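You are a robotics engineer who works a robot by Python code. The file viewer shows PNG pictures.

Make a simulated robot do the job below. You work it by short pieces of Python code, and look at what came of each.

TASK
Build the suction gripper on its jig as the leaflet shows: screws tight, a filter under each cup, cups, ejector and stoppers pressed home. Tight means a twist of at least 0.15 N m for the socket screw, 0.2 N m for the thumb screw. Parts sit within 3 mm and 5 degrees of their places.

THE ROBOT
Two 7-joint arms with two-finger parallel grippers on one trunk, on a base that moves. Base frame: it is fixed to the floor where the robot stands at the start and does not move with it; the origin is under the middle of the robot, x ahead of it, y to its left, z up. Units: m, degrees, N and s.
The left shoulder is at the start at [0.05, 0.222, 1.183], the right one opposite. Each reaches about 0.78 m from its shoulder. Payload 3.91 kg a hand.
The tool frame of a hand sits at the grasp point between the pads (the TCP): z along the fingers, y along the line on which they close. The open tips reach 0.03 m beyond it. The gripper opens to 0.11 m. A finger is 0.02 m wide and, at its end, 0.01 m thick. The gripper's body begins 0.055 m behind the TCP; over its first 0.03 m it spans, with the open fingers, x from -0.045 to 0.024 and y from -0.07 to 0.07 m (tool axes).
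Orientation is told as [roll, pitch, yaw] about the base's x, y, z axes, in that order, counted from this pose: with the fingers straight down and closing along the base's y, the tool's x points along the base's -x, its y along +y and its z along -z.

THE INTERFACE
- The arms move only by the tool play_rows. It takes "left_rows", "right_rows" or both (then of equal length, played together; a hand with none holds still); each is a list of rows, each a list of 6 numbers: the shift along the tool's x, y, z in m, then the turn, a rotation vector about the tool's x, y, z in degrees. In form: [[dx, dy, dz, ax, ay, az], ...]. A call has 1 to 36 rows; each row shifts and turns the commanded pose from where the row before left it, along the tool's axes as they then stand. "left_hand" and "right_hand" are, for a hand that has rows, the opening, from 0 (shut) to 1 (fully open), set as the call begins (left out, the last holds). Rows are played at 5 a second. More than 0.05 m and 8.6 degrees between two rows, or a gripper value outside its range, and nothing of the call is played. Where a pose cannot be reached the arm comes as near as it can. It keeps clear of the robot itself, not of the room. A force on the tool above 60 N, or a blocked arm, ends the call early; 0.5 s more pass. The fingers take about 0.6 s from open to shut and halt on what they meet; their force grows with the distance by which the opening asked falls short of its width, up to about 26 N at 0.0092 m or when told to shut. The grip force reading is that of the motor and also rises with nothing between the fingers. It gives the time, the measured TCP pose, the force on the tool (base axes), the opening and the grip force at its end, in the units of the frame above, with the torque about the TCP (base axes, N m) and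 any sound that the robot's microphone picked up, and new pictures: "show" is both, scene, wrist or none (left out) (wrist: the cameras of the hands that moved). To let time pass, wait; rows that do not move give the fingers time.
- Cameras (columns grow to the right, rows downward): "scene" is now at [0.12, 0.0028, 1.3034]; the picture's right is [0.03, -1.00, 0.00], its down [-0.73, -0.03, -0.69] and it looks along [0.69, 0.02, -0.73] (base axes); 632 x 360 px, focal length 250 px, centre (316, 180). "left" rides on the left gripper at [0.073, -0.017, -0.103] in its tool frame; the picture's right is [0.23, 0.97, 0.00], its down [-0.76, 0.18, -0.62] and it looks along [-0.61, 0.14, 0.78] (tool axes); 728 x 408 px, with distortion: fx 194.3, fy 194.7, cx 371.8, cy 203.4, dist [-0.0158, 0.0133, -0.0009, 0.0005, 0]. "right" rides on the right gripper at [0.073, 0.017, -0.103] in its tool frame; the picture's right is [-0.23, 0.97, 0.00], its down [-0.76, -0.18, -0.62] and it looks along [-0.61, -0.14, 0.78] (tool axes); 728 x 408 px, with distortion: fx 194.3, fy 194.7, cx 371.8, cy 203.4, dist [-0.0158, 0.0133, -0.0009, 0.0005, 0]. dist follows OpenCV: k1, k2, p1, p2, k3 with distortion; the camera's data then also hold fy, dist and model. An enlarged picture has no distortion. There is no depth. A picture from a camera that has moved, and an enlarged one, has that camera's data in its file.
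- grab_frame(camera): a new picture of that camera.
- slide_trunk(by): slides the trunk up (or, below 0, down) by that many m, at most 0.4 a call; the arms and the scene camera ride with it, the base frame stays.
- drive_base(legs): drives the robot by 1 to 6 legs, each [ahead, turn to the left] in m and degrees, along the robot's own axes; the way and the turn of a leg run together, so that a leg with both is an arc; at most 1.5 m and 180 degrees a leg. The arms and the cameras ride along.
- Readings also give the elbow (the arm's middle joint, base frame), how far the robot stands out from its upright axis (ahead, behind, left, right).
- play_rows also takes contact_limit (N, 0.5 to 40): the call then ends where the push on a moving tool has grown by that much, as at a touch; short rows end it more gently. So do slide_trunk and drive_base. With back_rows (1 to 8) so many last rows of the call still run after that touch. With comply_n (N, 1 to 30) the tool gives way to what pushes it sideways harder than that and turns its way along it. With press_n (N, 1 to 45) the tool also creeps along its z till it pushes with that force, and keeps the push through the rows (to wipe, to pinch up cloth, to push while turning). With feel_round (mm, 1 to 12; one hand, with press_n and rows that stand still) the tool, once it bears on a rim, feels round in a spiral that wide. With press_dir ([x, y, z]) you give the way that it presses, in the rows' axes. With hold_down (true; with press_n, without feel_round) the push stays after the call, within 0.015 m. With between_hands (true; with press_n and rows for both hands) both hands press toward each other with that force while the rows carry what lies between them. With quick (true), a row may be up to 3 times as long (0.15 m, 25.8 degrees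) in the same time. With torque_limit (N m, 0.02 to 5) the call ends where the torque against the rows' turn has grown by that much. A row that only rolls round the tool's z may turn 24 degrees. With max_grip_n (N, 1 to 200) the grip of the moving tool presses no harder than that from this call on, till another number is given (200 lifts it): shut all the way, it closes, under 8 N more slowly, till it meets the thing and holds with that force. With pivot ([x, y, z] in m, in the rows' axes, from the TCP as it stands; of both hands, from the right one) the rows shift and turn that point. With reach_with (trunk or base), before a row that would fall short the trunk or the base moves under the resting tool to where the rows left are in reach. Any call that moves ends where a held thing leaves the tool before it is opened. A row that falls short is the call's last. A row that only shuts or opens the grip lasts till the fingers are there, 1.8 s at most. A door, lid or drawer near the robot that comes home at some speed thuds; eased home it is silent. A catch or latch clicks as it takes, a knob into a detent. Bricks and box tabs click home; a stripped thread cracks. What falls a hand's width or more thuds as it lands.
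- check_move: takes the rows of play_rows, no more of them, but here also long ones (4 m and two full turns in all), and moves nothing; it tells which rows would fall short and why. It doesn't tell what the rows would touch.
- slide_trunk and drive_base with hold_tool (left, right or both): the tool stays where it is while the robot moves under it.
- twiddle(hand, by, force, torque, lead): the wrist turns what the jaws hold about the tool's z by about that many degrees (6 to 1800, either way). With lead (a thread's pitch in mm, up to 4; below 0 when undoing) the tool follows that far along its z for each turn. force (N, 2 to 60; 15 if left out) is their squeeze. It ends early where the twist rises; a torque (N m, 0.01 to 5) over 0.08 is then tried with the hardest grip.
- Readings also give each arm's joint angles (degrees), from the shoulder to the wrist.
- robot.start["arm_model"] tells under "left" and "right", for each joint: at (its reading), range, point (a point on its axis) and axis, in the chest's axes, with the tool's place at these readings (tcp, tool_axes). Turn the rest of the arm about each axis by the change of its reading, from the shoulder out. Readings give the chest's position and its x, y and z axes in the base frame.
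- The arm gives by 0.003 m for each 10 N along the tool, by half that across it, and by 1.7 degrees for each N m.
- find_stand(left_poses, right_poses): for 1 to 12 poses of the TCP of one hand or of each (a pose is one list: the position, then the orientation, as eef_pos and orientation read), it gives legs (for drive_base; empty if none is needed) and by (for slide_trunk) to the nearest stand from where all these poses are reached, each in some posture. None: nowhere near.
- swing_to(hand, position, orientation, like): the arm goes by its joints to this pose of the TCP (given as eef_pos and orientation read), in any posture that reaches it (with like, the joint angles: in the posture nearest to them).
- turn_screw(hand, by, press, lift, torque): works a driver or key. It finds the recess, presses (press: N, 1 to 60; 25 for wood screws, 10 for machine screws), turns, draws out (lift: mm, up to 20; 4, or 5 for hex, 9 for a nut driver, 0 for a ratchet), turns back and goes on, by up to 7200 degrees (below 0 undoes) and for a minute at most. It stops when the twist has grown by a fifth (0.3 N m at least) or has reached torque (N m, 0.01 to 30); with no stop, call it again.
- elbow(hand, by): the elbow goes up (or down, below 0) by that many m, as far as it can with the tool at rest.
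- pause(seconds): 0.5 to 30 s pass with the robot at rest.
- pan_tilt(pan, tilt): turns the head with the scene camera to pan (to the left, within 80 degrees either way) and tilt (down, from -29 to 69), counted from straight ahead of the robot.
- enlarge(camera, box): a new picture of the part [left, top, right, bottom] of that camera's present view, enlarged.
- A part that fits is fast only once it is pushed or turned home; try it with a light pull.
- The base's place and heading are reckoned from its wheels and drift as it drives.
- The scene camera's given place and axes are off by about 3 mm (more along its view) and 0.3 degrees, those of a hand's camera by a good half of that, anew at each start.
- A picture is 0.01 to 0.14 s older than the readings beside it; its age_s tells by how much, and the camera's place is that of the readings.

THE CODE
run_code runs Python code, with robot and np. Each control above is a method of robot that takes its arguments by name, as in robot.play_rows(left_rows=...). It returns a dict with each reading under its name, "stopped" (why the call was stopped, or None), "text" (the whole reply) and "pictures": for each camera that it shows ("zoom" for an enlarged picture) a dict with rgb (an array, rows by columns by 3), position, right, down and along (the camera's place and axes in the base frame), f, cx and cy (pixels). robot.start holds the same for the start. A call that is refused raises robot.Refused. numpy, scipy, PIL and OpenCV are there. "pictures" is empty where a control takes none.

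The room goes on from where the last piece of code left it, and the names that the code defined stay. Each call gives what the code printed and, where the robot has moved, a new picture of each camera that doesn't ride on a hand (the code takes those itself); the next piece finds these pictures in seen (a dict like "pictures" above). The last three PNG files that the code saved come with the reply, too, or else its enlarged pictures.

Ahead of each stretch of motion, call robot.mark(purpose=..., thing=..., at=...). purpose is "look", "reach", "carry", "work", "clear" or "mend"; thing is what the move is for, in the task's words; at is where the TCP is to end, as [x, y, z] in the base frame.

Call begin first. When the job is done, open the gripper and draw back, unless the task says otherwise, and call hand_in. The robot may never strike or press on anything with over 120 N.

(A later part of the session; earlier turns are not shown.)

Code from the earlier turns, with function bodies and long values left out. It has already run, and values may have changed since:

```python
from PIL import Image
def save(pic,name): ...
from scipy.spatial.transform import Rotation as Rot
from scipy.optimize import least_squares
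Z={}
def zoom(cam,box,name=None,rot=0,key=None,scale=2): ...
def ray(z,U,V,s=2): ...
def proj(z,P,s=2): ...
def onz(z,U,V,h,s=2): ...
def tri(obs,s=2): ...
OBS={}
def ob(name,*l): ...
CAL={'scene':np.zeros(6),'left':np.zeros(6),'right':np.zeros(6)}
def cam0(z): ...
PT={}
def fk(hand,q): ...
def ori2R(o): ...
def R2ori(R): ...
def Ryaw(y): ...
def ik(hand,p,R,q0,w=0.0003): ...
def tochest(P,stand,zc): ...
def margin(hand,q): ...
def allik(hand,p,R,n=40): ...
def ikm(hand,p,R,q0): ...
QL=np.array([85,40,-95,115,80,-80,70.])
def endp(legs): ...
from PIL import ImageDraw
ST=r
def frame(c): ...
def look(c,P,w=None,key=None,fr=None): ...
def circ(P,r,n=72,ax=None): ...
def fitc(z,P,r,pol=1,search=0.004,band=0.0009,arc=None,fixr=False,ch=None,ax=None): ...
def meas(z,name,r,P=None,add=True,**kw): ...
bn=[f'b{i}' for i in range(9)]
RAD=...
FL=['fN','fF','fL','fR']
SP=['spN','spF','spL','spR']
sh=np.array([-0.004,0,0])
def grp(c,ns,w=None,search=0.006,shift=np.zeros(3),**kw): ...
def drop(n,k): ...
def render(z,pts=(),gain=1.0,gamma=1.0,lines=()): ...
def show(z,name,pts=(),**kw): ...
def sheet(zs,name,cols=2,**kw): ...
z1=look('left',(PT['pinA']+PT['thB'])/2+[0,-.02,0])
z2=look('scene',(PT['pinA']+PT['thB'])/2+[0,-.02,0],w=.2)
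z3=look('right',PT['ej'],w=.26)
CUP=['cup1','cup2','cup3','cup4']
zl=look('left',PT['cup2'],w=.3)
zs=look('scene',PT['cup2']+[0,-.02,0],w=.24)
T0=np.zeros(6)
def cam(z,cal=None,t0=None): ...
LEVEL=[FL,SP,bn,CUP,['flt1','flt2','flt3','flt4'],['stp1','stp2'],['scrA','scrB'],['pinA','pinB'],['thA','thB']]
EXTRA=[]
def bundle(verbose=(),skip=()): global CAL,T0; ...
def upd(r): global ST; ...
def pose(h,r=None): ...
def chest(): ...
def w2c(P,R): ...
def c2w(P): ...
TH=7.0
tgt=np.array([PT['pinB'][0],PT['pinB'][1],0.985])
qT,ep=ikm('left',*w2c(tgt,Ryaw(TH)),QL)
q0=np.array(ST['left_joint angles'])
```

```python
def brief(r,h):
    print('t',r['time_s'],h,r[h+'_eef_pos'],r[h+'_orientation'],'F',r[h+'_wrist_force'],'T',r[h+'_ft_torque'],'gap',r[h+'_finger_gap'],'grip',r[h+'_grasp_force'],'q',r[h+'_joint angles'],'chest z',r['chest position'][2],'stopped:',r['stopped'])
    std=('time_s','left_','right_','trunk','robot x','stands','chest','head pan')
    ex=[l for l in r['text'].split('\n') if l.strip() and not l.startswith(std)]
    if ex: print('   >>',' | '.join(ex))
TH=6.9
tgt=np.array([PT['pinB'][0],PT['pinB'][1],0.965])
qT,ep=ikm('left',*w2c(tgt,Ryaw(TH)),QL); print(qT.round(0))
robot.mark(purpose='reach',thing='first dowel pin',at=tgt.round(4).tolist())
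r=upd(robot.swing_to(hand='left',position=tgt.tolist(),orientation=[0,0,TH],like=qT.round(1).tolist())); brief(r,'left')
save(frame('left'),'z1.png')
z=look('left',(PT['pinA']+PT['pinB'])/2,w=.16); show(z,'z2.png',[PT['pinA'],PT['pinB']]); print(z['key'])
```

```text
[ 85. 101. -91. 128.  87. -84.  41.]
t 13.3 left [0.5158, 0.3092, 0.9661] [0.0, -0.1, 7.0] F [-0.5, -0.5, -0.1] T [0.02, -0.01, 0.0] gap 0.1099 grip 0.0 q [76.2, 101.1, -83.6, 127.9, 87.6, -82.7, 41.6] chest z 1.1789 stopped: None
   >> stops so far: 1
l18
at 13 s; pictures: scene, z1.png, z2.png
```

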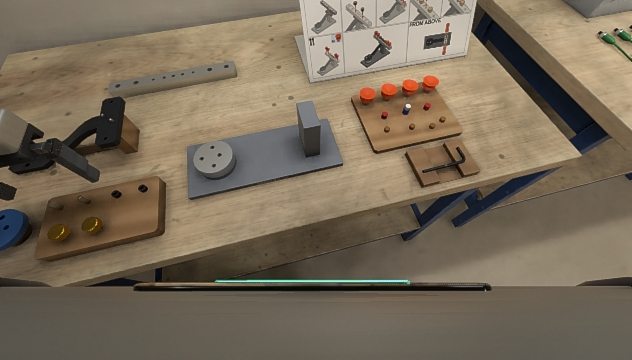

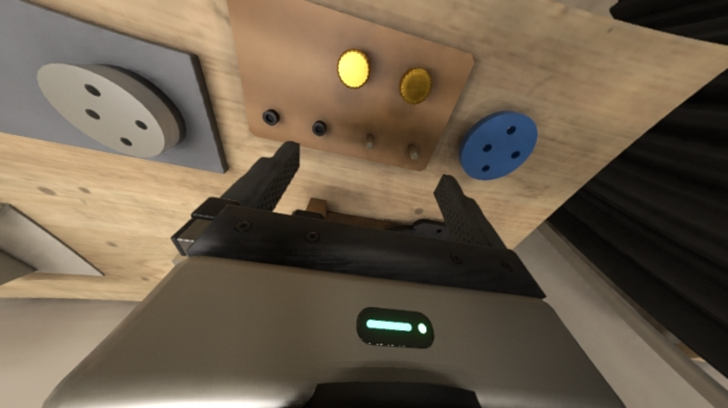

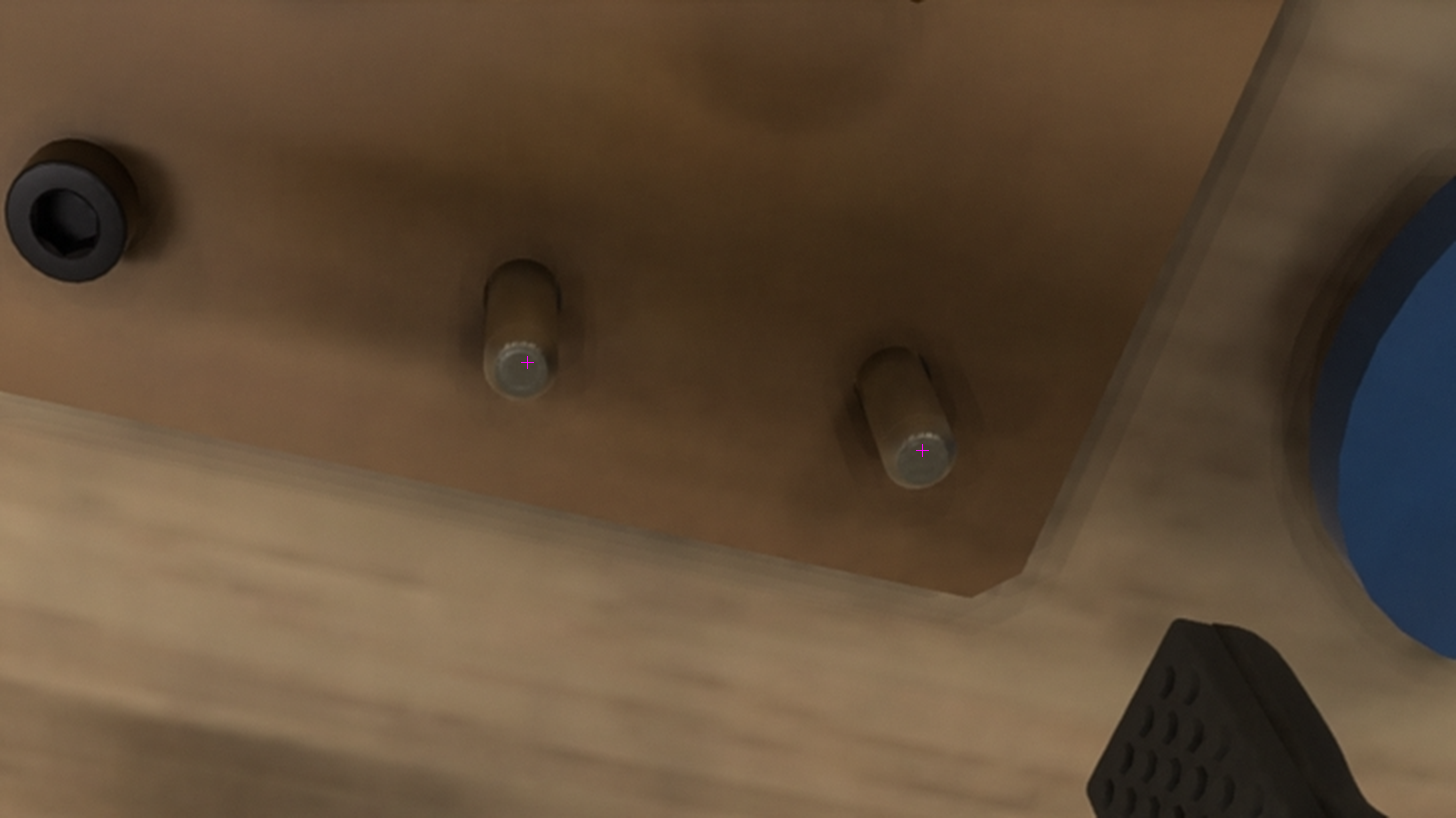

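```python
ob('pinA',('l18',922,460)); ob('pinB',('l18',520.5,371))
zz=[]
z=Z['l18']; RAD.update(scrA=.0065,scrB=.0065)
zz.append(grp('left',FL,search=.003)); zz.append(grp('left',SP,search=.003))
z=look('left',(PT['scrA']+PT['scrB'])/2); show(z,'z2.png',[PT['scrA'],PT['scrB']],gamma=.6); print(z['key'])
P,R=pose('left')
g=ST['left_finger_gap']/2
def tipbox(h,sgn,gap=None):
    P,R=pose(h); g=(gap or ST[h+'_finger_gap'])/2
    return [P+R@np.array(v) for v in ([.01,sgn*g,0.0],[.01,sgn*g,.03],[-.01,sgn*g,.03],[-.01,sgn*g,0],[-.01,sgn*g,.03],[-.01,sgn*(g+.01),.03],[.01,sgn*(g+.01),.03],[.01,sgn*g,.03])]
ims=[]
for sg in (1,-1):
    z=look('left',P+R@[0,sg*g,.022],w=.07); ims.append(render(z,lines=[tipbox('left',sg)],gamma=.55))
S=Image.new('RGB',(1456,1636)); S.paste(ims[0],(0,0)); S.paste(ims[1],(0,818)); S.save('z3.png')
sheet(zz,'z1.png')
```

```text
fN l19 [0.5526 0.0826 0.8861] d [ 1.09 -1.63  0.  ] r 4.18 e 0.02
fF l19 [0.595  0.0876 0.8861] d [ 1.52 -1.66  0.  ] r 4.19 e 0.02
fL l19 [0.5713 0.1062 0.8861] d [ 1.26 -1.51  0.  ] r 4.19 e 0.02
fR l19 [0.5752 0.073  0.8861] d [ 1.32 -1.73  0.  ] r 4.19 e 0.02
spN l20 [0.459  0.4364 0.8765] d [-0.52  1.49  0.  ] r 4.33 e 0.02
spF l20 [0.5019 0.4416 0.8765] d [0.15 1.79 0.  ] r 4.31 e 0.02
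spL l20 [0.4778 0.4605 0.8765] d [-0.25  1.96  0.  ] r 4.52 e 0.02
spR l20 [0.4819 0.4267 0.8765] d [-0.19  1.48  0.  ] r 4.52 e 0.02
l21
at 13 s; pictures: z2.png, z3.png, z1.png
```

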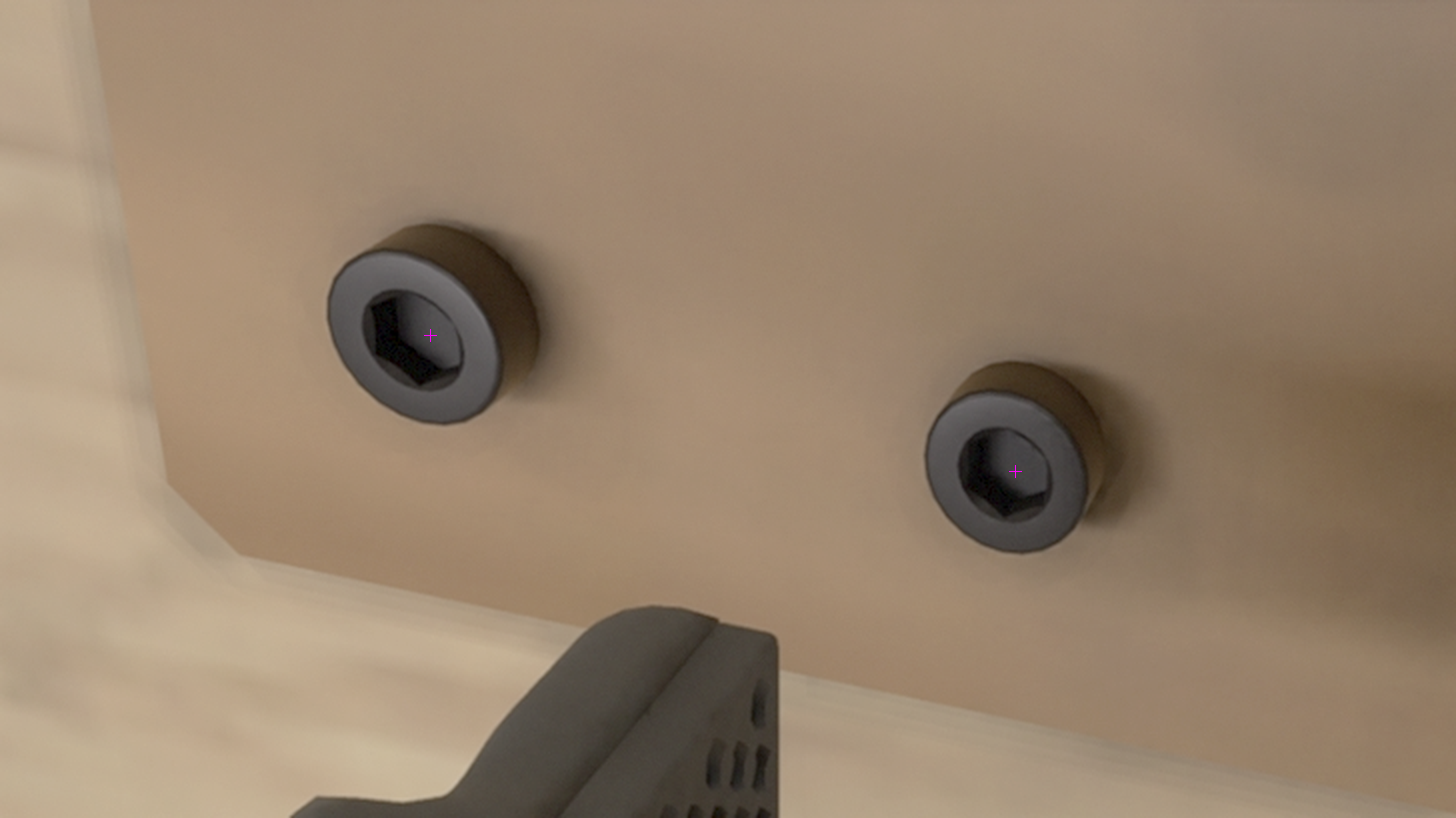

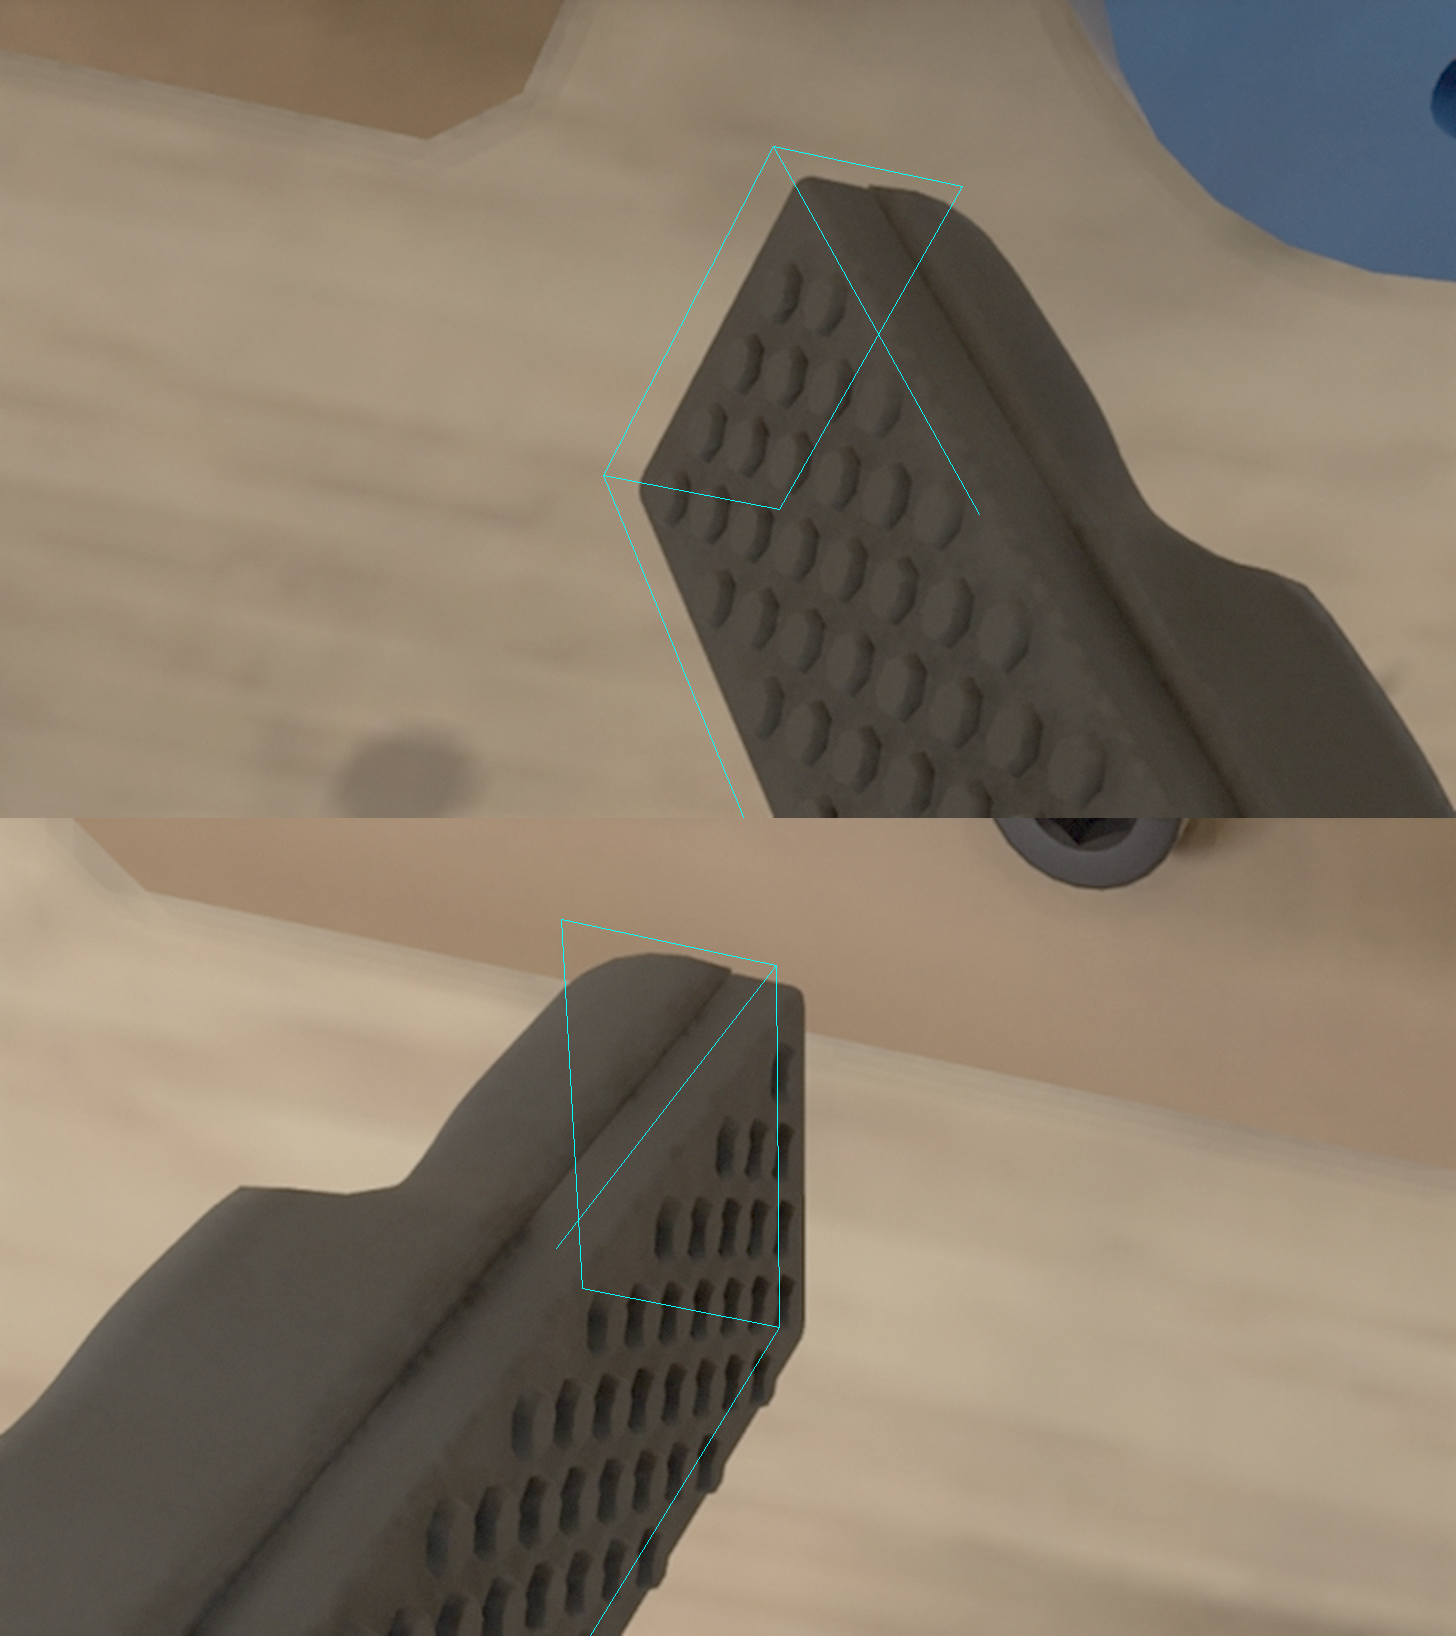

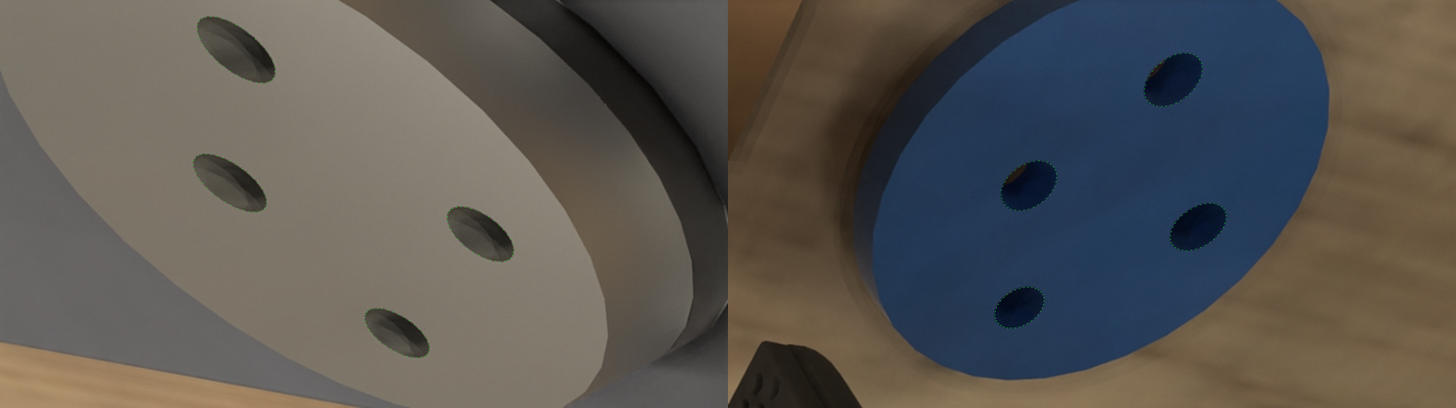

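```python
RAD.update(scrA=.0037,scrB=.0037)
ob('scrA',('l21',1006,473.5)); ob('scrB',('l21',413.5,339.5))
# nominal camera-in-tool
CT={'left':[],'right':[]}
def addCT(h,fr,st=None):
    p,R=cam0(fr); P,Q=pose(h,st); CT[h].append(np.concatenate([Q.T@(p-P),Rot.from_matrix(Q.T@R).as_rotvec()]))
for h in ('left','right'):
    f0=dict(robot.start['pictures'][h]); addCT(h,f0,robot.start); addCT(h,frame(h))
addCT('left',Z['l3'],{'left_eef_pos':[0.5602, 0.0968, 1.213],'left_orientation':[0,0,-7.5]})
print(np.array(CT['left']),np.array(CT['right']))
def ct(h):
    m=np.mean(CT[h],0); return m[:3],Rot.from_rotvec(m[3:]).as_matrix()
def toolof(z):
    p,R=cam0(z); t,Q=ct(z['cam']); Rt=R@Q.T; return p-Rt@t,Rt
FING=[('l22',1,1,.1099,804,174),('l22',-1,1,.1099,637,492),('l23',1,-1,.1099,804,171),('l23',-1,-1,.1099,805,517)]
FP=np.array([.01,.03,0.]); VW={}
def vid(z): return (z['cam'],)+tuple(np.round(z['position'],4))+tuple(np.round(z['along'],3))
def cam(z,cal=None,t0=None,vw=None):
    c=(cal or CAL)[z['cam']]
    if '_c0' not in z: z['_c0']=cam0(z); z['_v']=vid(z)
    if '_v' not in z: z['_v']=vid(z)
    p,R=z['_c0']
    d=(VW if vw is None else vw).get(z['_v'])
    if d is not None and USEVW[0]: c=c+d
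    p,R=p+R@c[:3], R@Rot.from_rotvec(c[3:]).as_matrix()
    if z.get('ep',1)==0:
        t=T0 if t0 is None else t0; Q=Rot.from_rotvec(t[3:]).as_matrix(); p,R=Q@p+t[:3],Q@R
    return p,R
USEVW=[True]
from scipy.sparse import lil_matrix
def bundle(verbose=(),skip=(),sv=(0.0002,0.04)):
    global CAL,T0,FP,VW
    names=[n for n in OBS if len(OBS[n])>=2 and n not in skip]; idx={n:i for i,n in enumerate(names)}
    keys=sorted({o[0] for n in names for o in OBS[n]}); ki={k:i for i,k in enumerate(keys)}
    for k in keys: cam(Z[k])
    views=sorted({Z[k]['_v'] for k in keys}); vi=np.array([views.index(Z[k]['_v']) for k in keys]); nv=len(views)
    cn=['scene','left','right']; ci=np.array([cn.index(Z[k]['cam']) for k in keys]); e0=np.array([Z[k].get('ep',1)==0 for k in keys])
    p0=np.array([Z[k]['_c0'][0] for k in keys]); R0_=np.array([Z[k]['_c0'][1] for k in keys])
    x0=np.concatenate([CAL['scene'],CAL['left'],CAL['right'],T0,FP]+[VW.get(v,np.zeros(6)) for v in views]+[PT[n] if n in PT else tri(OBS[n])[0] for n in names])
    sig=np.concatenate([[.003,.003,.005],np.radians([.3]*3),[.0017,.0017,.0027],np.radians([.17]*3),[.0017,.0017,.0027],np.radians([.17]*3),[.01,.01,.0003],np.radians([.05,.05,1]),[.0005,.0004,.0004],np.tile(np.r_[[sv[0]]*3,np.radians([sv[1]]*3)],nv)])
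    mu=np.zeros(len(sig)); mu[24:27]=[.01,.03,0]; n0=len(sig)
    O=[(n,k,U,V) for n in names for k,U,V in OBS[n]]
    oi=np.array([idx[o[0]] for o in O]); ok=np.array([ki[o[1]] for o in O]); ff=np.array([Z[o[1]]['f'] for o in O])
    nxy=lambda k,U,V:[(U/2-Z[k]['cx'])/Z[k]['f'],(V/2-Z[k]['cy'])/Z[k]['f']]
    xy=np.array([nxy(k,U,V) for n,k,U,V in O]); CTs={h:ct(h) for h in CT}
    fxy=np.array([nxy(F[0],F[4],F[5]) for F in FING]); fc=np.array([cn.index(Z[F[0]]['cam']) for F in FING]); fs=np.array([F[1:4] for F in FING],float)
    ft=np.array([CTs[Z[F[0]]['cam']][0] for F in FING]); fQ=np.array([CTs[Z[F[0]]['cam']][1] for F in FING])
    def f(x,det=False):
        c=x[:18].reshape(3,6)[ci]+x[27:n0].reshape(-1,6)[vi]
        p=p0+np.einsum('nij,nj->ni',R0_,c[:,:3]); R=R0_@Rot.from_rotvec(c[:,3:]).as_matrix()
        Q=Rot.from_rotvec(x[21:24]).as_matrix(); p[e0]=p[e0]@Q.T+x[18:21]; R[e0]=Q@R[e0]
        P=x[n0:].reshape(-1,3); q=np.einsum('ni,nij->nj',P[oi]-p[ok],R[ok]); e=q[:,:2]-xy*q[:,2:]
        c=x[:18].reshape(3,6)[fc]; X=np.stack([fs[:,0]*x[24],fs[:,1]*(fs[:,2]/2+x[26]),np.full(len(fs),x[25])],1)
        qf=np.einsum('ni,nij->nj',np.einsum('ni,nij->nj',X-ft,fQ)-c[:,:3],Rot.from_rotvec(c[:,3:]).as_matrix()); ef=qf[:,:2]-fxy*qf[:,2:]
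        if det: return e*1000,ef*1000
        s=np.hypot(0.00008,q[:,2]*0.5/ff); r=[(x[:n0]-mu)/sig,(e/s[:,None]).ravel(),ef.ravel()/0.00015]
        for g in LEVEL:
            h=np.array([P[idx[n],2] for n in g if n in idx])
            if len(h)>1: r.append((h-h.mean())/0.0001)
        return np.concatenate(r)
    s=least_squares(f,x0,x_scale=0.001,loss='soft_l1',f_scale=2.5,max_nfev=15)
    x=s.x; CAL={'scene':x[:6],'left':x[6:12],'right':x[12:18]}; T0=x[18:24]; FP=x[24:27]; VW={v:x[27+6*i:33+6*i] for i,v in enumerate(views)}
    for n,i in idx.items(): PT[n]=x[n0+3*i:n0+3+3*i].copy()
    D,Df=f(x,True); sd=np.sqrt(np.diag(np.linalg.pinv(s.jac.T@s.jac)))
    for j,c in enumerate(CAL): print(c,(CAL[c][:3]*1000).round(2),np.degrees(CAL[c][3:]).round(3),'sd',(sd[6*j:6*j+3]*1000).round(2))
    V=x[27:n0].reshape(-1,6); print('FP',(FP*1000).round(2),'fing rms %.2f'%np.sqrt((Df**2).mean()),'view rms',(V[:,:3].std()*1000).round(2),np.degrees(V[:,3:].std()).round(3))
    print('rms mm %.3f'%np.sqrt((D**2).sum(1).mean()),[(o[0],o[1],e.round(2).tolist()) for o,e in zip(O,D) if np.linalg.norm(e)>0.5])
    for n in (names if verbose=='all' else verbose): i=idx[n]; print(n,PT[n],(sd[n0+3*i:n0+3+3*i]*1000).round(1))
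import time; t=time.time()
bundle(FL+SP+['pinA','pinB','scrA','scrB','thA','thB','knot']); print(time.time()-t)
d=lambda a,b: round(float(np.linalg.norm(PT[a]-PT[b])*1000),2)
print(d('pinA','pinB'),d('scrA','scrB'),d('thA','thB'),d('cup1','cup4'),d('fN','fF'),d('spN','spF'),d('b0','b8'))
```

```text
[[ 0.0708 -0.0171 -0.1049 -0.5666 -0.4508  1.287 ]
 [ 0.0721 -0.0169 -0.102  -0.5699 -0.4503  1.2885]
 [ 0.0717 -0.0163 -0.1025 -0.5663 -0.4526  1.2884]] [[ 0.0713  0.0163 -0.1039 -0.4801 -0.6035  1.7229]
 [ 0.0724  0.0168 -0.1042 -0.4782 -0.6031  1.7241]]
scene [ 2.15  0.89 -0.44] [-0.119 -0.191  0.139] sd [0.61 0.68 0.94]
left [ 0.08  0.08 -1.31] [-0.24  -0.079  0.099] sd [0.21 0.47 0.93]
right [-1.18 -2.28 -0.83] [-0.089  0.036  0.195] sd [0.77 0.7  1.  ]
FP [ 9.6  28.68 -0.19] fing rms 0.15 view rms 0.38 0.021
rms mm 0.216 [('pinB', 'l18', [0.48, -0.29])]
fN [0.5515 0.0842 0.8858] [0.6 0.3 1.2]
fF [0.5936 0.0892 0.8858] [0.7 0.4 1.2]
fL [0.5701 0.1077 0.8858] [0.7 0.3 1.2]
fR [0.574  0.0747 0.8858] [0.7 0.3 1.2]
spN [0.4593 0.4345 0.8767] [0.6 0.7 1.2]
spF [0.5016 0.4396 0.8767] [0.7 0.8 1.2]
spL [0.4779 0.4582 0.8767] [0.7 0.8 1.2]
spR [0.4819 0.4249 0.8767] [0.7 0.7 1.2]
pinA [0.5103 0.3536 0.8897] [0.6 0.6 1.2]
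pinB [0.5158 0.3085 0.8898] [0.6 0.5 1.2]
scrA [0.5217 0.258  0.8785] [0.6 0.4 1.2]
scrB [0.527  0.213  0.8785] [0.6 0.4 1.2]
thA [0.4575 0.3271 0.8896] [0.6 0.6 1.2]
thB [0.4635 0.2769 0.8896] [0.6 0.5 1.2]
knot [0.6053 0.4196 0.8446] [0.9 0.8 1.3]
1.5143682956695557
45.45 45.35 50.62 150.84 42.31 42.63 252.04
at 13 s; pictures: none, as the robot has not moved
```

```python
def ct(h):
    m=np.mean(CT[h],0); return np.array([0.073,-0.017 if h=='left' else 0.017,-0.103]),Rot.from_rotvec(m[3:]).as_matrix()
bundle(FL+['pinA','pinB','knot'],sv=(0.0008,0.04))
print(d('pinA','pinB'),d('scrA','scrB'),d('thA','thB'),d('cup1','cup4'),d('fN','fF'),d('spN','spF'),d('b0','b8'))
for v,x in VW.items(): print(v[:4],(x[:3]*1000).round(2),np.degrees(x[3:]).round(3))
print(ST['left_eef_pos'],toolof(Z['l18'])[0],R2ori(toolof(Z['l18'])[1]))
```

```text
scene [ 1.77 -1.33  0.36] [-0.286 -0.155  0.096] sd [0.97 0.93 1.2 ]
left [-0.11  0.78 -0.11] [-0.144 -0.098  0.027] sd [0.22 0.36 0.95]
right [-0.09 -0.41 -0.35] [ 0.082 -0.007  0.075] sd [1.1  0.91 1.22]
FP [ 9.64 30.03  0.05] fing rms 0.03 view rms 0.35 0.026
rms mm 0.175 [('thA', 'r0_b', [-0.05, 0.6]), ('flt1', 's0_c', [0.42, 0.29])]
fN [0.5517 0.0834 0.8867] [0.8 0.6 1.4]
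fF [0.5935 0.0884 0.8867] [0.8 0.6 1.4]
fL [0.5701 0.1068 0.8867] [0.8 0.6 1.4]
fR [0.574  0.074  0.8867] [0.8 0.6 1.4]
pinA [0.5102 0.3512 0.8913] [0.8 0.8 1.4]
pinB [0.5156 0.3064 0.8913] [0.8 0.7 1.4]
knot [0.6039 0.416  0.847 ] [1.  1.  1.6]
45.12 45.14 50.27 150.51 42.14 42.18 250.88
('left', np.float64(0.2786), np.float64(0.1842), np.float64(1.3167)) [0.49 0.05 0.49] [-0.022 -0.031 -0.028]
('left', np.float64(0.4461), np.float64(0.2836), np.float64(1.068)) [-0.39 -0.55 -0.02] [ 0.002 -0.038  0.021]
('left', np.float64(0.487), np.float64(0.09), np.float64(1.3155)) [ 0.13  0.37 -0.56] [0.014 0.08  0.009]
('right', np.float64(0.2929), np.float64(-0.1588), np.float64(1.3026)) [-0.32  0.13 -0.62] [ 0.04  -0.001  0.012]
('right', np.float64(0.4543), np.float64(-0.2525), np.float64(1.3037)) [ 0.3  -0.22  0.58] [-0.035  0.    -0.008]
('scene', np.float64(0.12), np.float64(0.0028), np.float64(1.3034)) [0.29 0.11 0.22] [ 0.008 -0.016  0.003]
('scene', np.float64(0.29), np.float64(-0.0707), np.float64(1.2838)) [-0.17 -0.2  -0.21] [-0.013  0.014 -0.002]
[0.5158, 0.3092, 0.9661] [0.5167 0.3096 0.9652] [ 0.1331 -0.1333  6.9986]
at 13 s; pictures: none, as the robot has not moved
```

```python
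import inspect
DIST=[('cup1','cup4',.150,.00015),('b0','b8',.250,.0003),('fN','fF',.042,.00008),('spN','spF',.042,.00008)]
def bundle(verbose=(),skip=(),sv=(0.0006,0.04),quiet=False):
    global CAL,T0,FP,VW
    names=[n for n in OBS if len(OBS[n])>=2 and n not in skip]; idx={n:i for i,n in enumerate(names)}
    keys=sorted({o[0] for n in names for o in OBS[n]}); ki={k:i for i,k in enumerate(keys)}
    for k in keys: cam(Z[k])
    views=sorted({Z[k]['_v'] for k in keys}); vi=np.array([views.index(Z[k]['_v']) for k in keys]); nv=len(views)
    cn=['scene','left','right']; ci=np.array([cn.index(Z[k]['cam']) for k in keys]); e0=np.array([Z[k].get('ep',1)==0 for k in keys])
    p0=np.array([Z[k]['_c0'][0] for k in keys]); R0_=np.array([Z[k]['_c0'][1] for k in keys])
    x0=np.concatenate([CAL['scene'],CAL['left'],CAL['right'],T0,FP]+[VW.get(v,np.zeros(6)) for v in views]+[PT[n] if n in PT else tri(OBS[n])[0] for n in names])
    sig=np.concatenate([[.003,.003,.005],np.radians([.3]*3),[.0017,.0017,.0027],np.radians([.17]*3),[.0017,.0017,.0027],np.radians([.17]*3),[.01,.01,.0003],np.radians([.05,.05,1]),[.0005,.0003,.0003],np.tile(np.r_[[sv[0]]*3,np.radians([sv[1]]*3)],nv)])
    mu=np.zeros(len(sig)); mu[24:27]=[.01,.03,0]; n0=len(sig)
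    O=[(n,k,U,V) for n in names for k,U,V in OBS[n]]
    oi=np.array([idx[o[0]] for o in O]); ok=np.array([ki[o[1]] for o in O]); ff=np.array([Z[o[1]]['f'] for o in O])
    nxy=lambda k,U,V:[(U/2-Z[k]['cx'])/Z[k]['f'],(V/2-Z[k]['cy'])/Z[k]['f']]
    xy=np.array([nxy(k,U,V) for n,k,U,V in O]); CTs={h:ct(h) for h in CT}
    fxy=np.array([nxy(F[0],F[4],F[5]) for F in FING]); fc=np.array([cn.index(Z[F[0]]['cam']) for F in FING]); fs=np.array([F[1:4] for F in FING],float)
    ft=np.array([CTs[Z[F[0]]['cam']][0] for F in FING]); fQ=np.array([CTs[Z[F[0]]['cam']][1] for F in FING])
    def f(x,det=False):
        c=x[:18].reshape(3,6)[ci]+x[27:n0].reshape(-1,6)[vi]
        p=p0+np.einsum('nij,nj->ni',R0_,c[:,:3]); R=R0_@Rot.from_rotvec(c[:,3:]).as_matrix()
        Q=Rot.from_rotvec(x[21:24]).as_matrix(); p[e0]=p[e0]@Q.T+x[18:21]; R[e0]=Q@R[e0]
        P=x[n0:].reshape(-1,3); q=np.einsum('ni,nij->nj',P[oi]-p[ok],R[ok]); e=q[:,:2]-xy*q[:,2:]
        c=x[:18].reshape(3,6)[fc]; X=np.stack([fs[:,0]*x[24],fs[:,1]*(fs[:,2]/2+x[26]),np.full(len(fs),x[25])],1)
        qf=np.einsum('ni,nij->nj',np.einsum('ni,nij->nj',X-ft,fQ)-c[:,:3],Rot.from_rotvec(c[:,3:]).as_matrix()); ef=qf[:,:2]-fxy*qf[:,2:]
        if det: return e*1000,ef*1000
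        s=np.hypot(0.00008,q[:,2]*0.5/ff); r=[(x[:n0]-mu)/sig,(e/s[:,None]).ravel(),ef.ravel()/0.00012]
        for g in LEVEL:
            h=np.array([P[idx[n],2] for n in g if n in idx])
            if len(h)>1: r.append((h-h.mean())/0.0001)
        r.append([(np.linalg.norm(P[idx[a]]-P[idx[b]])-l)/s_ for a,b,l,s_ in DIST if a in idx and b in idx])
        return np.concatenate(r)
    s=least_squares(f,x0,x_scale=0.001,loss='soft_l1',f_scale=2.5,max_nfev=12)
    x=s.x; CAL={'scene':x[:6],'left':x[6:12],'right':x[12:18]}; T0=x[18:24]; FP=x[24:27]; VW.update({v:x[27+6*i:33+6*i] for i,v in enumerate(views)})
    for n,i in idx.items(): PT[n]=x[n0+3*i:n0+3+3*i].copy()
    D,Df=f(x,True); sd=np.sqrt(np.diag(np.linalg.pinv(s.jac.T@s.jac)))
    if not quiet:
        for j,c in enumerate(CAL): print(c,(CAL[c][:3]*1000).round(2),np.degrees(CAL[c][3:]).round(3),'sd',(sd[6*j:6*j+3]*1000).round(2))
        V=x[27:n0].reshape(-1,6); print('FP',(FP*1000).round(2),'fing rms %.2f'%np.sqrt((Df**2).mean()),'view rms',(V[:,:3].std()*1000).round(2),np.degrees(V[:,3:].std()).round(3))
    print('rms mm %.3f'%np.sqrt((D**2).sum(1).mean()),[(o[0],o[1],e.round(2).tolist()) for o,e in zip(O,D) if np.linalg.norm(e)>0.65])
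    for n in (names if verbose=='all' else verbose): i=idx[n]; print(n,PT[n],(sd[n0+3*i:n0+3+3*i]*1000).round(1))
bundle(FL+['pinA','pinB'])
def camtool(h):
    t,Q=ct(h); c=CAL[h]; return t+Q@c[:3],Q@Rot.from_rotvec(c[3:]).as_matrix()
def tool(z):
    p,R=cam(z); t,Q=camtool(z['cam']); Rt=R@Q.T; return p-Rt@t,Rt
CMD={'left':(tgt.copy(),Ryaw(TH)),'right':pose('right')}
OFF={'left':np.zeros(3),'right':np.zeros(3)}   # true minus commanded
def sync(z):
    h=z['cam']; P,R=tool(z); OFF[h]=P-CMD[h][0]; print('tool',P,R2ori(R).round(2),'off mm',(OFF[h]*1000).round(2),'cmd ori',R2ori(CMD[h][1]).round(2))
sync(Z['l18'])
def path(p0,Ra,wps,R1=None,v=0.2,rad=0.03,vend=None,rot=(0.,1.),acc=0.5,w=38.):
    """rows through the way points, corners rounded, eased at both ends"""
    pts=[np.array(p0,float)]+[np.array(p,float) for p in wps]; R1=Ra if R1 is None else R1
    dense=[pts[0]]
    for i in range(1,len(pts)-1):
        a,b,c=pts[i-1:i+2]; la,lc=np.linalg.norm(b-a),np.linalg.norm(c-b); r=rad[i-1] if hasattr(rad,'__len__') else rad
        ra=min(r,la*(1 if i==1 else .5)); rc=min(r,lc*(1 if i==len(pts)-2 else .5)); A=b+(a-b)/la*ra; C=b+(c-b)/lc*rc
        dense+=list(np.linspace(dense[-1],A,30)[1:])+[(1-t)**2*A+2*t*(1-t)*b+t*t*C for t in np.linspace(0,1,20)[1:]]
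    dense+=list(np.linspace(dense[-1],pts[-1],30)[1:]); dense=np.array(dense)
    s=np.r_[0,np.cumsum(np.linalg.norm(np.diff(dense,axis=0),axis=1))]+np.arange(len(dense))*1e-10; Lg=s[-1]
    rv=Rot.from_matrix(Ra.T@R1).as_rotvec(); ang=np.degrees(np.linalg.norm(rv))
    S=np.linspace(0,Lg,400); ds=S[1]-S[0]; u=np.clip((S/Lg-rot[0])/(rot[1]-rot[0]),0,1); A=ang*u
    D=np.stack([np.interp(S,s,dense[:,k]) for k in range(3)],1)
    Tn=np.gradient(D,axis=0); Tn/=np.linalg.norm(Tn,axis=1)[:,None]+1e-15; kap=np.linalg.norm(np.gradient(Tn,axis=0),axis=1)/ds
    vv=np.minimum.reduce([np.full(400,v),np.sqrt(0.35/(kap+1e-6)),w/(np.gradient(A)/ds+1e-9)]); vv[0]=min(vv[0],0.01); vv[-1]=min(vv[-1],0.01)
    for i in range(1,400): vv[i]=min(vv[i],np.sqrt(vv[i-1]**2+2*acc*ds))
    for i in range(398,-1,-1): vv[i]=min(vv[i],np.sqrt(vv[i+1]**2+2*acc*.6*ds))
    T=np.r_[0,np.cumsum(2*ds/(vv[1:]+vv[:-1]))]; n=max(1,int(np.ceil(T[-1]/0.2)))
    rows=[]; p,R=pts[0],Ra
    for t in np.linspace(0,T[-1],n+1)[1:]:
        si=np.interp(t,T,S); pn=np.array([np.interp(si,S,D[:,k]) for k in range(3)]); Rn=Ra@Rot.from_rotvec(rv*np.interp(si,S,u)).as_matrix()
        rows.append(np.r_[R.T@(pn-p),np.degrees(Rot.from_matrix(R.T@Rn).as_rotvec())].round(6).tolist()); p,R=pn,Rn
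    return rows
def adv(c,rows):
    p,R=c
    for r in rows: p=p+R@np.array(r[:3]); R=R@Rot.from_rotvec(np.radians(r[3:])).as_matrix()
    return p,R
def play(h,rows,gap=None,quiet=False,**kw):
    a={h+'_rows':rows}
    if gap is not None: a[h+'_hand']=float(np.clip(gap/0.11,0,1))
    r=upd(robot.play_rows(**a,**kw))
    if r['stopped'] or 'press_n' in kw or 'comply_n' in kw or 'measured one' in r['text']: CMD[h]=pose(h); OFF[h]=np.zeros(3)
    else: CMD[h]=adv(CMD[h],rows)
    if not quiet: brief(r,h)
    return r
def go(h,wps,R=None,gap=None,v=0.2,rad=0.03,rot=(0.,1.),tail=0,**kw):
    if isinstance(R,(int,float)): R=Ryaw(R)
    rows=path(CMD[h][0],CMD[h][1],[np.array(p,float)-OFF[h] for p in wps],R,v=v,rad=rad,rot=rot)+[[0]*6]*tail
    return play(h,rows,gap,**kw)
def mark(p,t,at): robot.mark(purpose=p,thing=t,at=[round(float(x),4) for x in at])
up=lambda dz: np.array([0,0,dz])
G=PT['pinB']+up(0.030-0.014)
print(np.array(path(CMD['left'][0],CMD['left'][1],[G-OFF['left']],v=.07)))
mark('reach','first dowel pin',G)
go('left',[G],gap=0.026,v=0.06)
z=look('left',PT['pinB']); show(z,'z1.png',[PT['pinB']],gamma=.7,lines=[[pose('left')[0]+pose('left')[1]@[0,0,k] for k in (0.0,.05)]]); print(z['key'])
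```

```text
scene [ 1.24 -1.59  0.63] [-0.288 -0.161  0.102] sd [0.71 0.76 0.98]
left [-0.12  0.83 -0.25] [-0.137 -0.094  0.033] sd [0.2  0.31 0.77]
right [ 0.77 -0.79 -0.49] [ 0.087 -0.001  0.081] sd [0.72 0.76 1.02]
FP [ 9.65 30.01  0.1 ] fing rms 0.04 view rms 0.37 0.027
rms mm 0.175 []
fN [0.5514 0.0836 0.8878] [0.6 0.5 0.9]
fF [0.5931 0.0886 0.8878] [0.6 0.5 0.9]
fL [0.5697 0.1069 0.8878] [0.6 0.5 0.9]
fR [0.5737 0.0742 0.8878] [0.6 0.5 0.9]
pinA [0.51   0.3506 0.8924] [0.6 0.5 0.9]
pinB [0.5154 0.3059 0.8924] [0.6 0.5 0.9]
tool [0.5165 0.3087 0.9653] [ 0.11 -0.13  6.95] off mm [ 0.58 -0.31  0.31] cmd ori [0.  0.  6.9]
[[ 0.0002 -0.0004  0.0097  0.      0.      0.    ]
 [ 0.0003 -0.0006  0.0133  0.      0.      0.    ]
 [ 0.0003 -0.0006  0.0133  0.      0.      0.    ]
 [ 0.0003 -0.0006  0.0133  0.      0.      0.    ]
 [ 0.0002 -0.0003  0.0073  0.      0.      0.    ]]
t 14.8 left [0.5143, 0.3059, 0.9069] [0.0, -0.1, 6.8] F [-0.3, 0.4, -0.4] T [0.0, 0.02, 0.03] gap 0.0256 grip 0.1 q [69.7, 98.2, -89.8, 125.9, 80.3, -72.3, 43.7] chest z 1.1789 stopped: None
   >> left joints allow a turn about the tool's z of: [210.0, -120.0] | stops so far: 1
l24
at 15 s; pictures: scene, z1.png
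```

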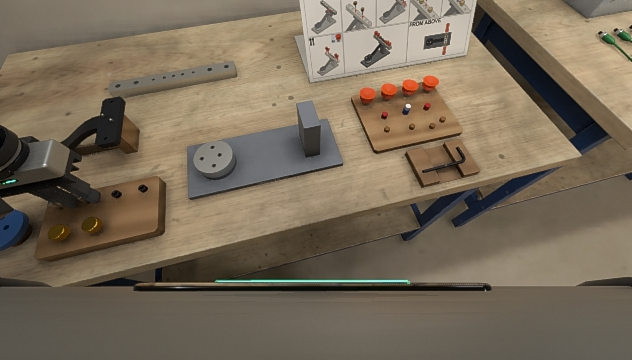

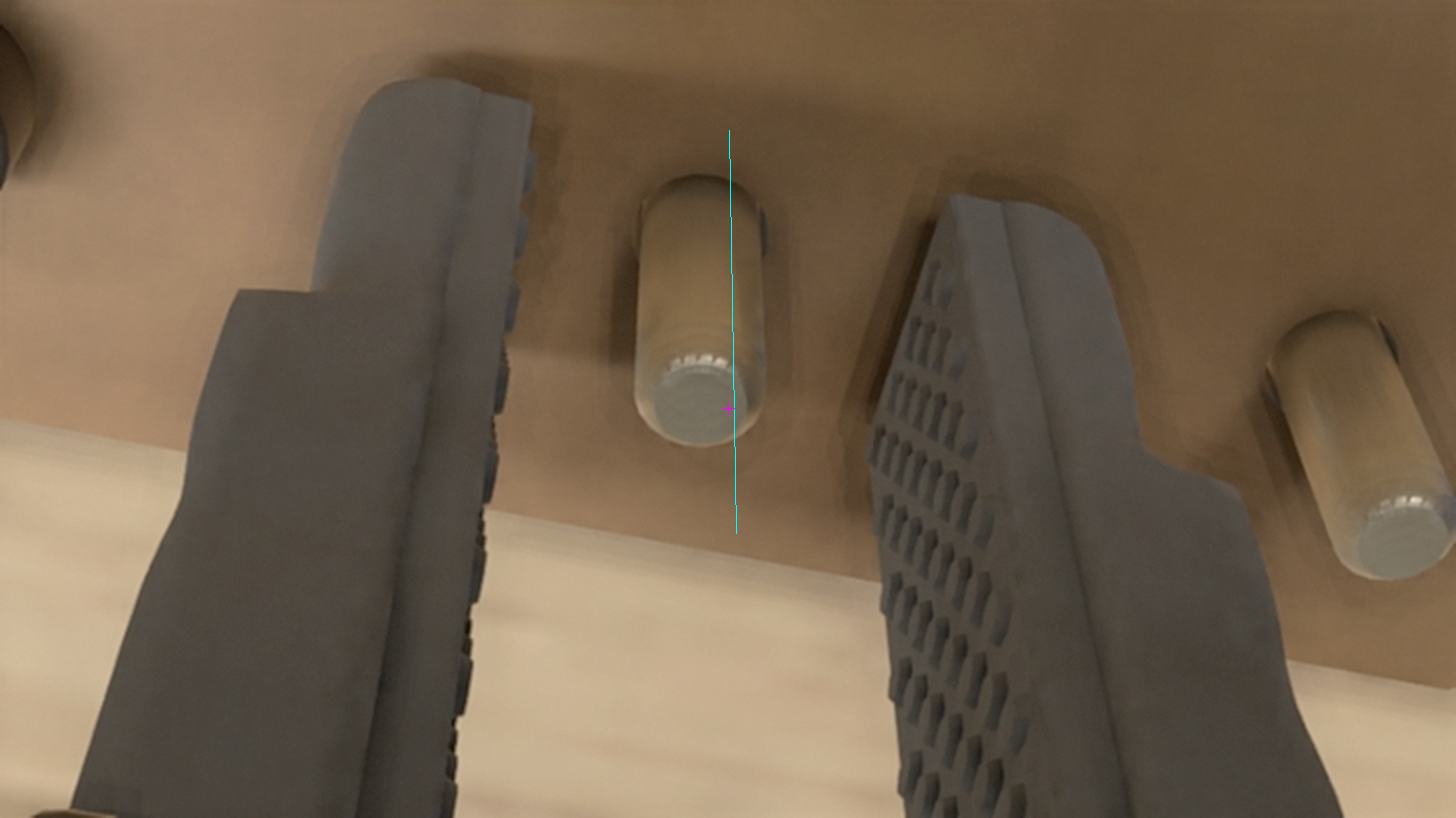

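```python
ob('pinB',('l24',701,405)); ob('pinA',('l24',1402,540))
zz=[grp('left',FL,search=.004),grp('left',SP,search=.004)]
bundle(['pinA','pinB']+FL)
z=Z['l24']; sync(z)
def intool(z,P): p,R=tool(z); return R.T@(np.array(P)-p)
print('pin in tool',intool(z,PT['pinB'])*1000, 'cam-read tool',toolof(z)[0])
P,R=tool(z); g=.0128
for X in ([FP[0],-g,.03],[FP[0],g,.03],[-FP[0],g,.03]): print(proj(z,P+R@X))
print('pin dia',np.linalg.norm(onz(z,636,380,PT['pinB'][2]-.003)-onz(z,766,390,PT['pinB'][2]-.003)))
sheet(zz,'z1.png')
```

```text
fN l25 [0.5558 0.0806 0.8878] d [ 4.47 -3.    0.  ] r 3.64 e 0.11
fF l25 [0.5926 0.0871 0.8878] d [-0.44 -1.53  0.  ] r 4.13 e 0.02
fL l25 [0.5693 0.1055 0.8878] d [-0.45 -1.44  0.  ] r 4.13 e 0.02
fR l25 [0.5732 0.0728 0.8878] d [-0.44 -1.4   0.  ] r 4.08 e 0.01
spN l26 [0.4597 0.428  0.8798] d [ 0.39 -2.38  0.  ] r 4.20 e 0.01
spF l26 [0.5013 0.4329 0.8799] d [ 0.25 -2.41  0.  ] r 4.18 e 0.02
spL l26 [0.4781 0.4512 0.8798] d [ 0.36 -2.54  0.  ] r 4.38 e 0.01
spR l26 [0.4819 0.4186 0.8798] d [ 0.28 -2.31  0.  ] r 4.39 e 0.01
scene [ 1.46 -1.71  0.64] [-0.318 -0.127  0.107] sd [0.7  0.76 0.96]
left [-0.1   0.91 -0.11] [-0.097 -0.101  0.034] sd [0.19 0.3  0.76]
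right [ 0.49 -0.66 -0.41] [ 0.106 -0.039  0.08 ] sd [0.7  0.75 1.02]
FP [ 9.64 30.01  0.05] fing rms 0.03 view rms 0.44 0.029
rms mm 0.329 [('fN', 'l25', [-0.85, -3.9])]
pinA [0.5102 0.3502 0.892 ] [0.5 0.5 0.8]
pinB [0.5157 0.3055 0.892 ] [0.5 0.4 0.8]
fN [0.5515 0.0831 0.8874] [0.5 0.4 0.8]
fF [0.5931 0.0879 0.8875] [0.6 0.4 0.8]
fL [0.5697 0.1063 0.8875] [0.5 0.4 0.8]
fR [0.5736 0.0735 0.8875] [0.6 0.4 0.8]
tool [0.5154 0.306  0.9076] [0.02 0.04 6.79] off mm [ 0.55 -0.26 -0.47] cmd ori [0.  0.  6.9]
pin in tool [-0.2213 -0.4934 15.5947] cam-read tool [0.5157 0.3048 0.9074]
[541.6421 105.1584]
[941.6009 190.761 ]
[860.161  442.1986]
pin dia 0.007976072547772637
at 15 s; pictures: z1.png
```

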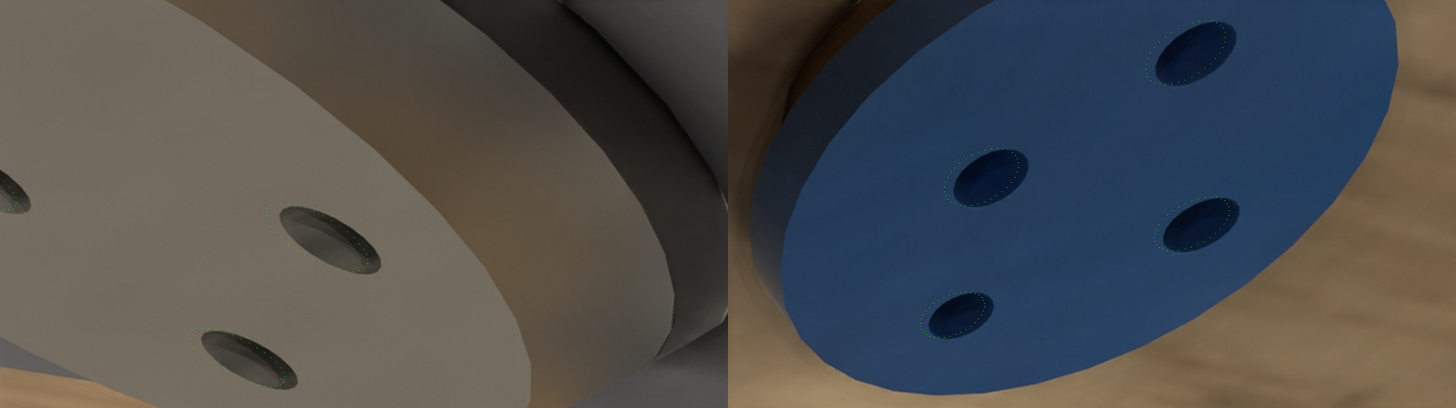

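```python
drop('fN','l25'); drop('fR','l25')
FING+= [('l24',1,-1,.0256,531,102),('l24',1,1,.0256,953,195),('l24',-1,1,.0256,868,440)]
_fitc=fitc
def fitc(z,P,r,**kw):
    out=_fitc(z,P,r,**kw); c=z['draw'].pop(); z.setdefault('px',[]).append(proj(z,c)); return out
def meas(z,name,r,P=None,add=True,quiet=False,**kw):
    P0=PT[name] if P is None else P
    Q,rr,e=fitc(z,P0,r,**kw); uv=proj(z,Q); c=z['px'][-1]; H,W=z['rgb'].shape[:2]
    ok=c.min()>0 and c[:,0].max()<2*W and c[:,1].max()<2*H and abs(rr-r)<0.00035 and e<0.15
    if add and ok: OBS[name]=[o for o in OBS.get(name,[]) if o[0]!=z['key']]+[(z['key'],*uv)]
    if not quiet: print(name,z['key'],'d',((Q-P0)[:2]*1000).round(2),'r %.2f e %.2f'%(rr*1000,e),'' if ok else 'REJECTED')
    return Q
def render(z,pts=(),gain=1.0,gamma=1.0,lines=()):
    a=np.asarray(z['rgb']).astype(float)/255; a=(np.clip(a*gain,0,1)**gamma*255).astype(np.uint8)
    im=Image.fromarray(a); im=im.resize((im.width*2,im.height*2),Image.LANCZOS); d=ImageDraw.Draw(im)
    for c in z.get('px',[]):
        for u,v in c[::2]: d.rectangle((u-.5,v-.5,u+.5,v+.5),fill=(0,255,0))
    for L_ in lines: d.line([tuple(p) for p in proj(z,np.array(L_))],fill=(0,255,255))
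    for P in pts:
        u,v=proj(z,P); d.line([u-6,v,u+6,v],fill=(255,0,255)); d.line([u,v-6,u,v+6],fill=(255,0,255))
    return im
RAD.update(spN=.0042,spF=.0042,spL=.0044,spR=.0044,aN=.0042,aF=.0042,aL=.0044,aR=.0044)
bundle(['pinB']); sync(Z['l24']); e=intool(Z['l24'],PT['pinB']); print(e*1000)
mark('reach','first dowel pin',tool(Z['l24'])[0])
play('left',[[0,float(e[1]),0,0,0,0],[0]*6,[0]*6],gap=0)
zg=look('left',PT['pinB']); show(zg,'z1.png',gamma=.7)
P=CMD['left'][0]+OFF['left']
H=np.r_[PT['fF'][:2],0.958]
mark('carry','first dowel pin',H)
go('left',[P+up(.065),np.r_[H[:2],P[2]+.065],H],v=.2,rad=[.03,.02])
z=look('left',PT['fF']+up(.008)); show(z,'z2.png',[PT[n] for n in FL],gamma=.7); print(zg['key'],z['key'])
```

```text
scene [ 1.68 -1.75 -0.94] [-0.273 -0.146  0.099] sd [0.68 0.75 0.76]
left [-0.15  1.09 -2.01] [-0.148 -0.085  0.018] sd [0.17 0.28 0.41]
right [ 0.22 -0.49 -2.07] [ 0.068 -0.015  0.08 ] sd [0.68 0.74 0.84]
FP [ 9.72 30.07  0.77] fing rms 0.09 view rms 0.43 0.032
rms mm 0.177 []
pinB [0.5149 0.3052 0.8939] [0.4 0.4 0.6]
tool [0.5156 0.306  0.9077] [0.03 0.02 6.8 ] off mm [ 0.71 -0.2  -0.41] cmd ori [0.  0.  6.9]
[ 0.7947 -0.7335 13.7948]
t 15.8 left [0.5149, 0.3065, 0.9087] [0.0, -0.1, 6.8] F [0.1, 0.0, -0.1] T [0.0, -0.01, -0.02] gap 0.0067 grip 26.4 q [69.8, 98.3, -89.7, 126.0, 80.5, -72.4, 43.6] chest z 1.1789 stopped: None
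   >> left joints allow a turn about the tool's z of: [210.0, -120.0] | stops so far: 1
t 18.6 left [0.591, 0.0864, 0.9587] [0.0, -0.1, 6.8] F [-0.3, -0.6, 0.0] T [-0.01, -0.01, -0.02] gap 0.0067 grip 25.8 q [80.5, 53.4, -86.3, 118.3, 83.1, -89.2, 79.2] chest z 1.1863 stopped: None
   >> left joints allow a turn about the tool's z of: [250.0, -90.0] | stops so far: 1
l27 l28
at 19 s; pictures: scene, z1.png, z2.png
```

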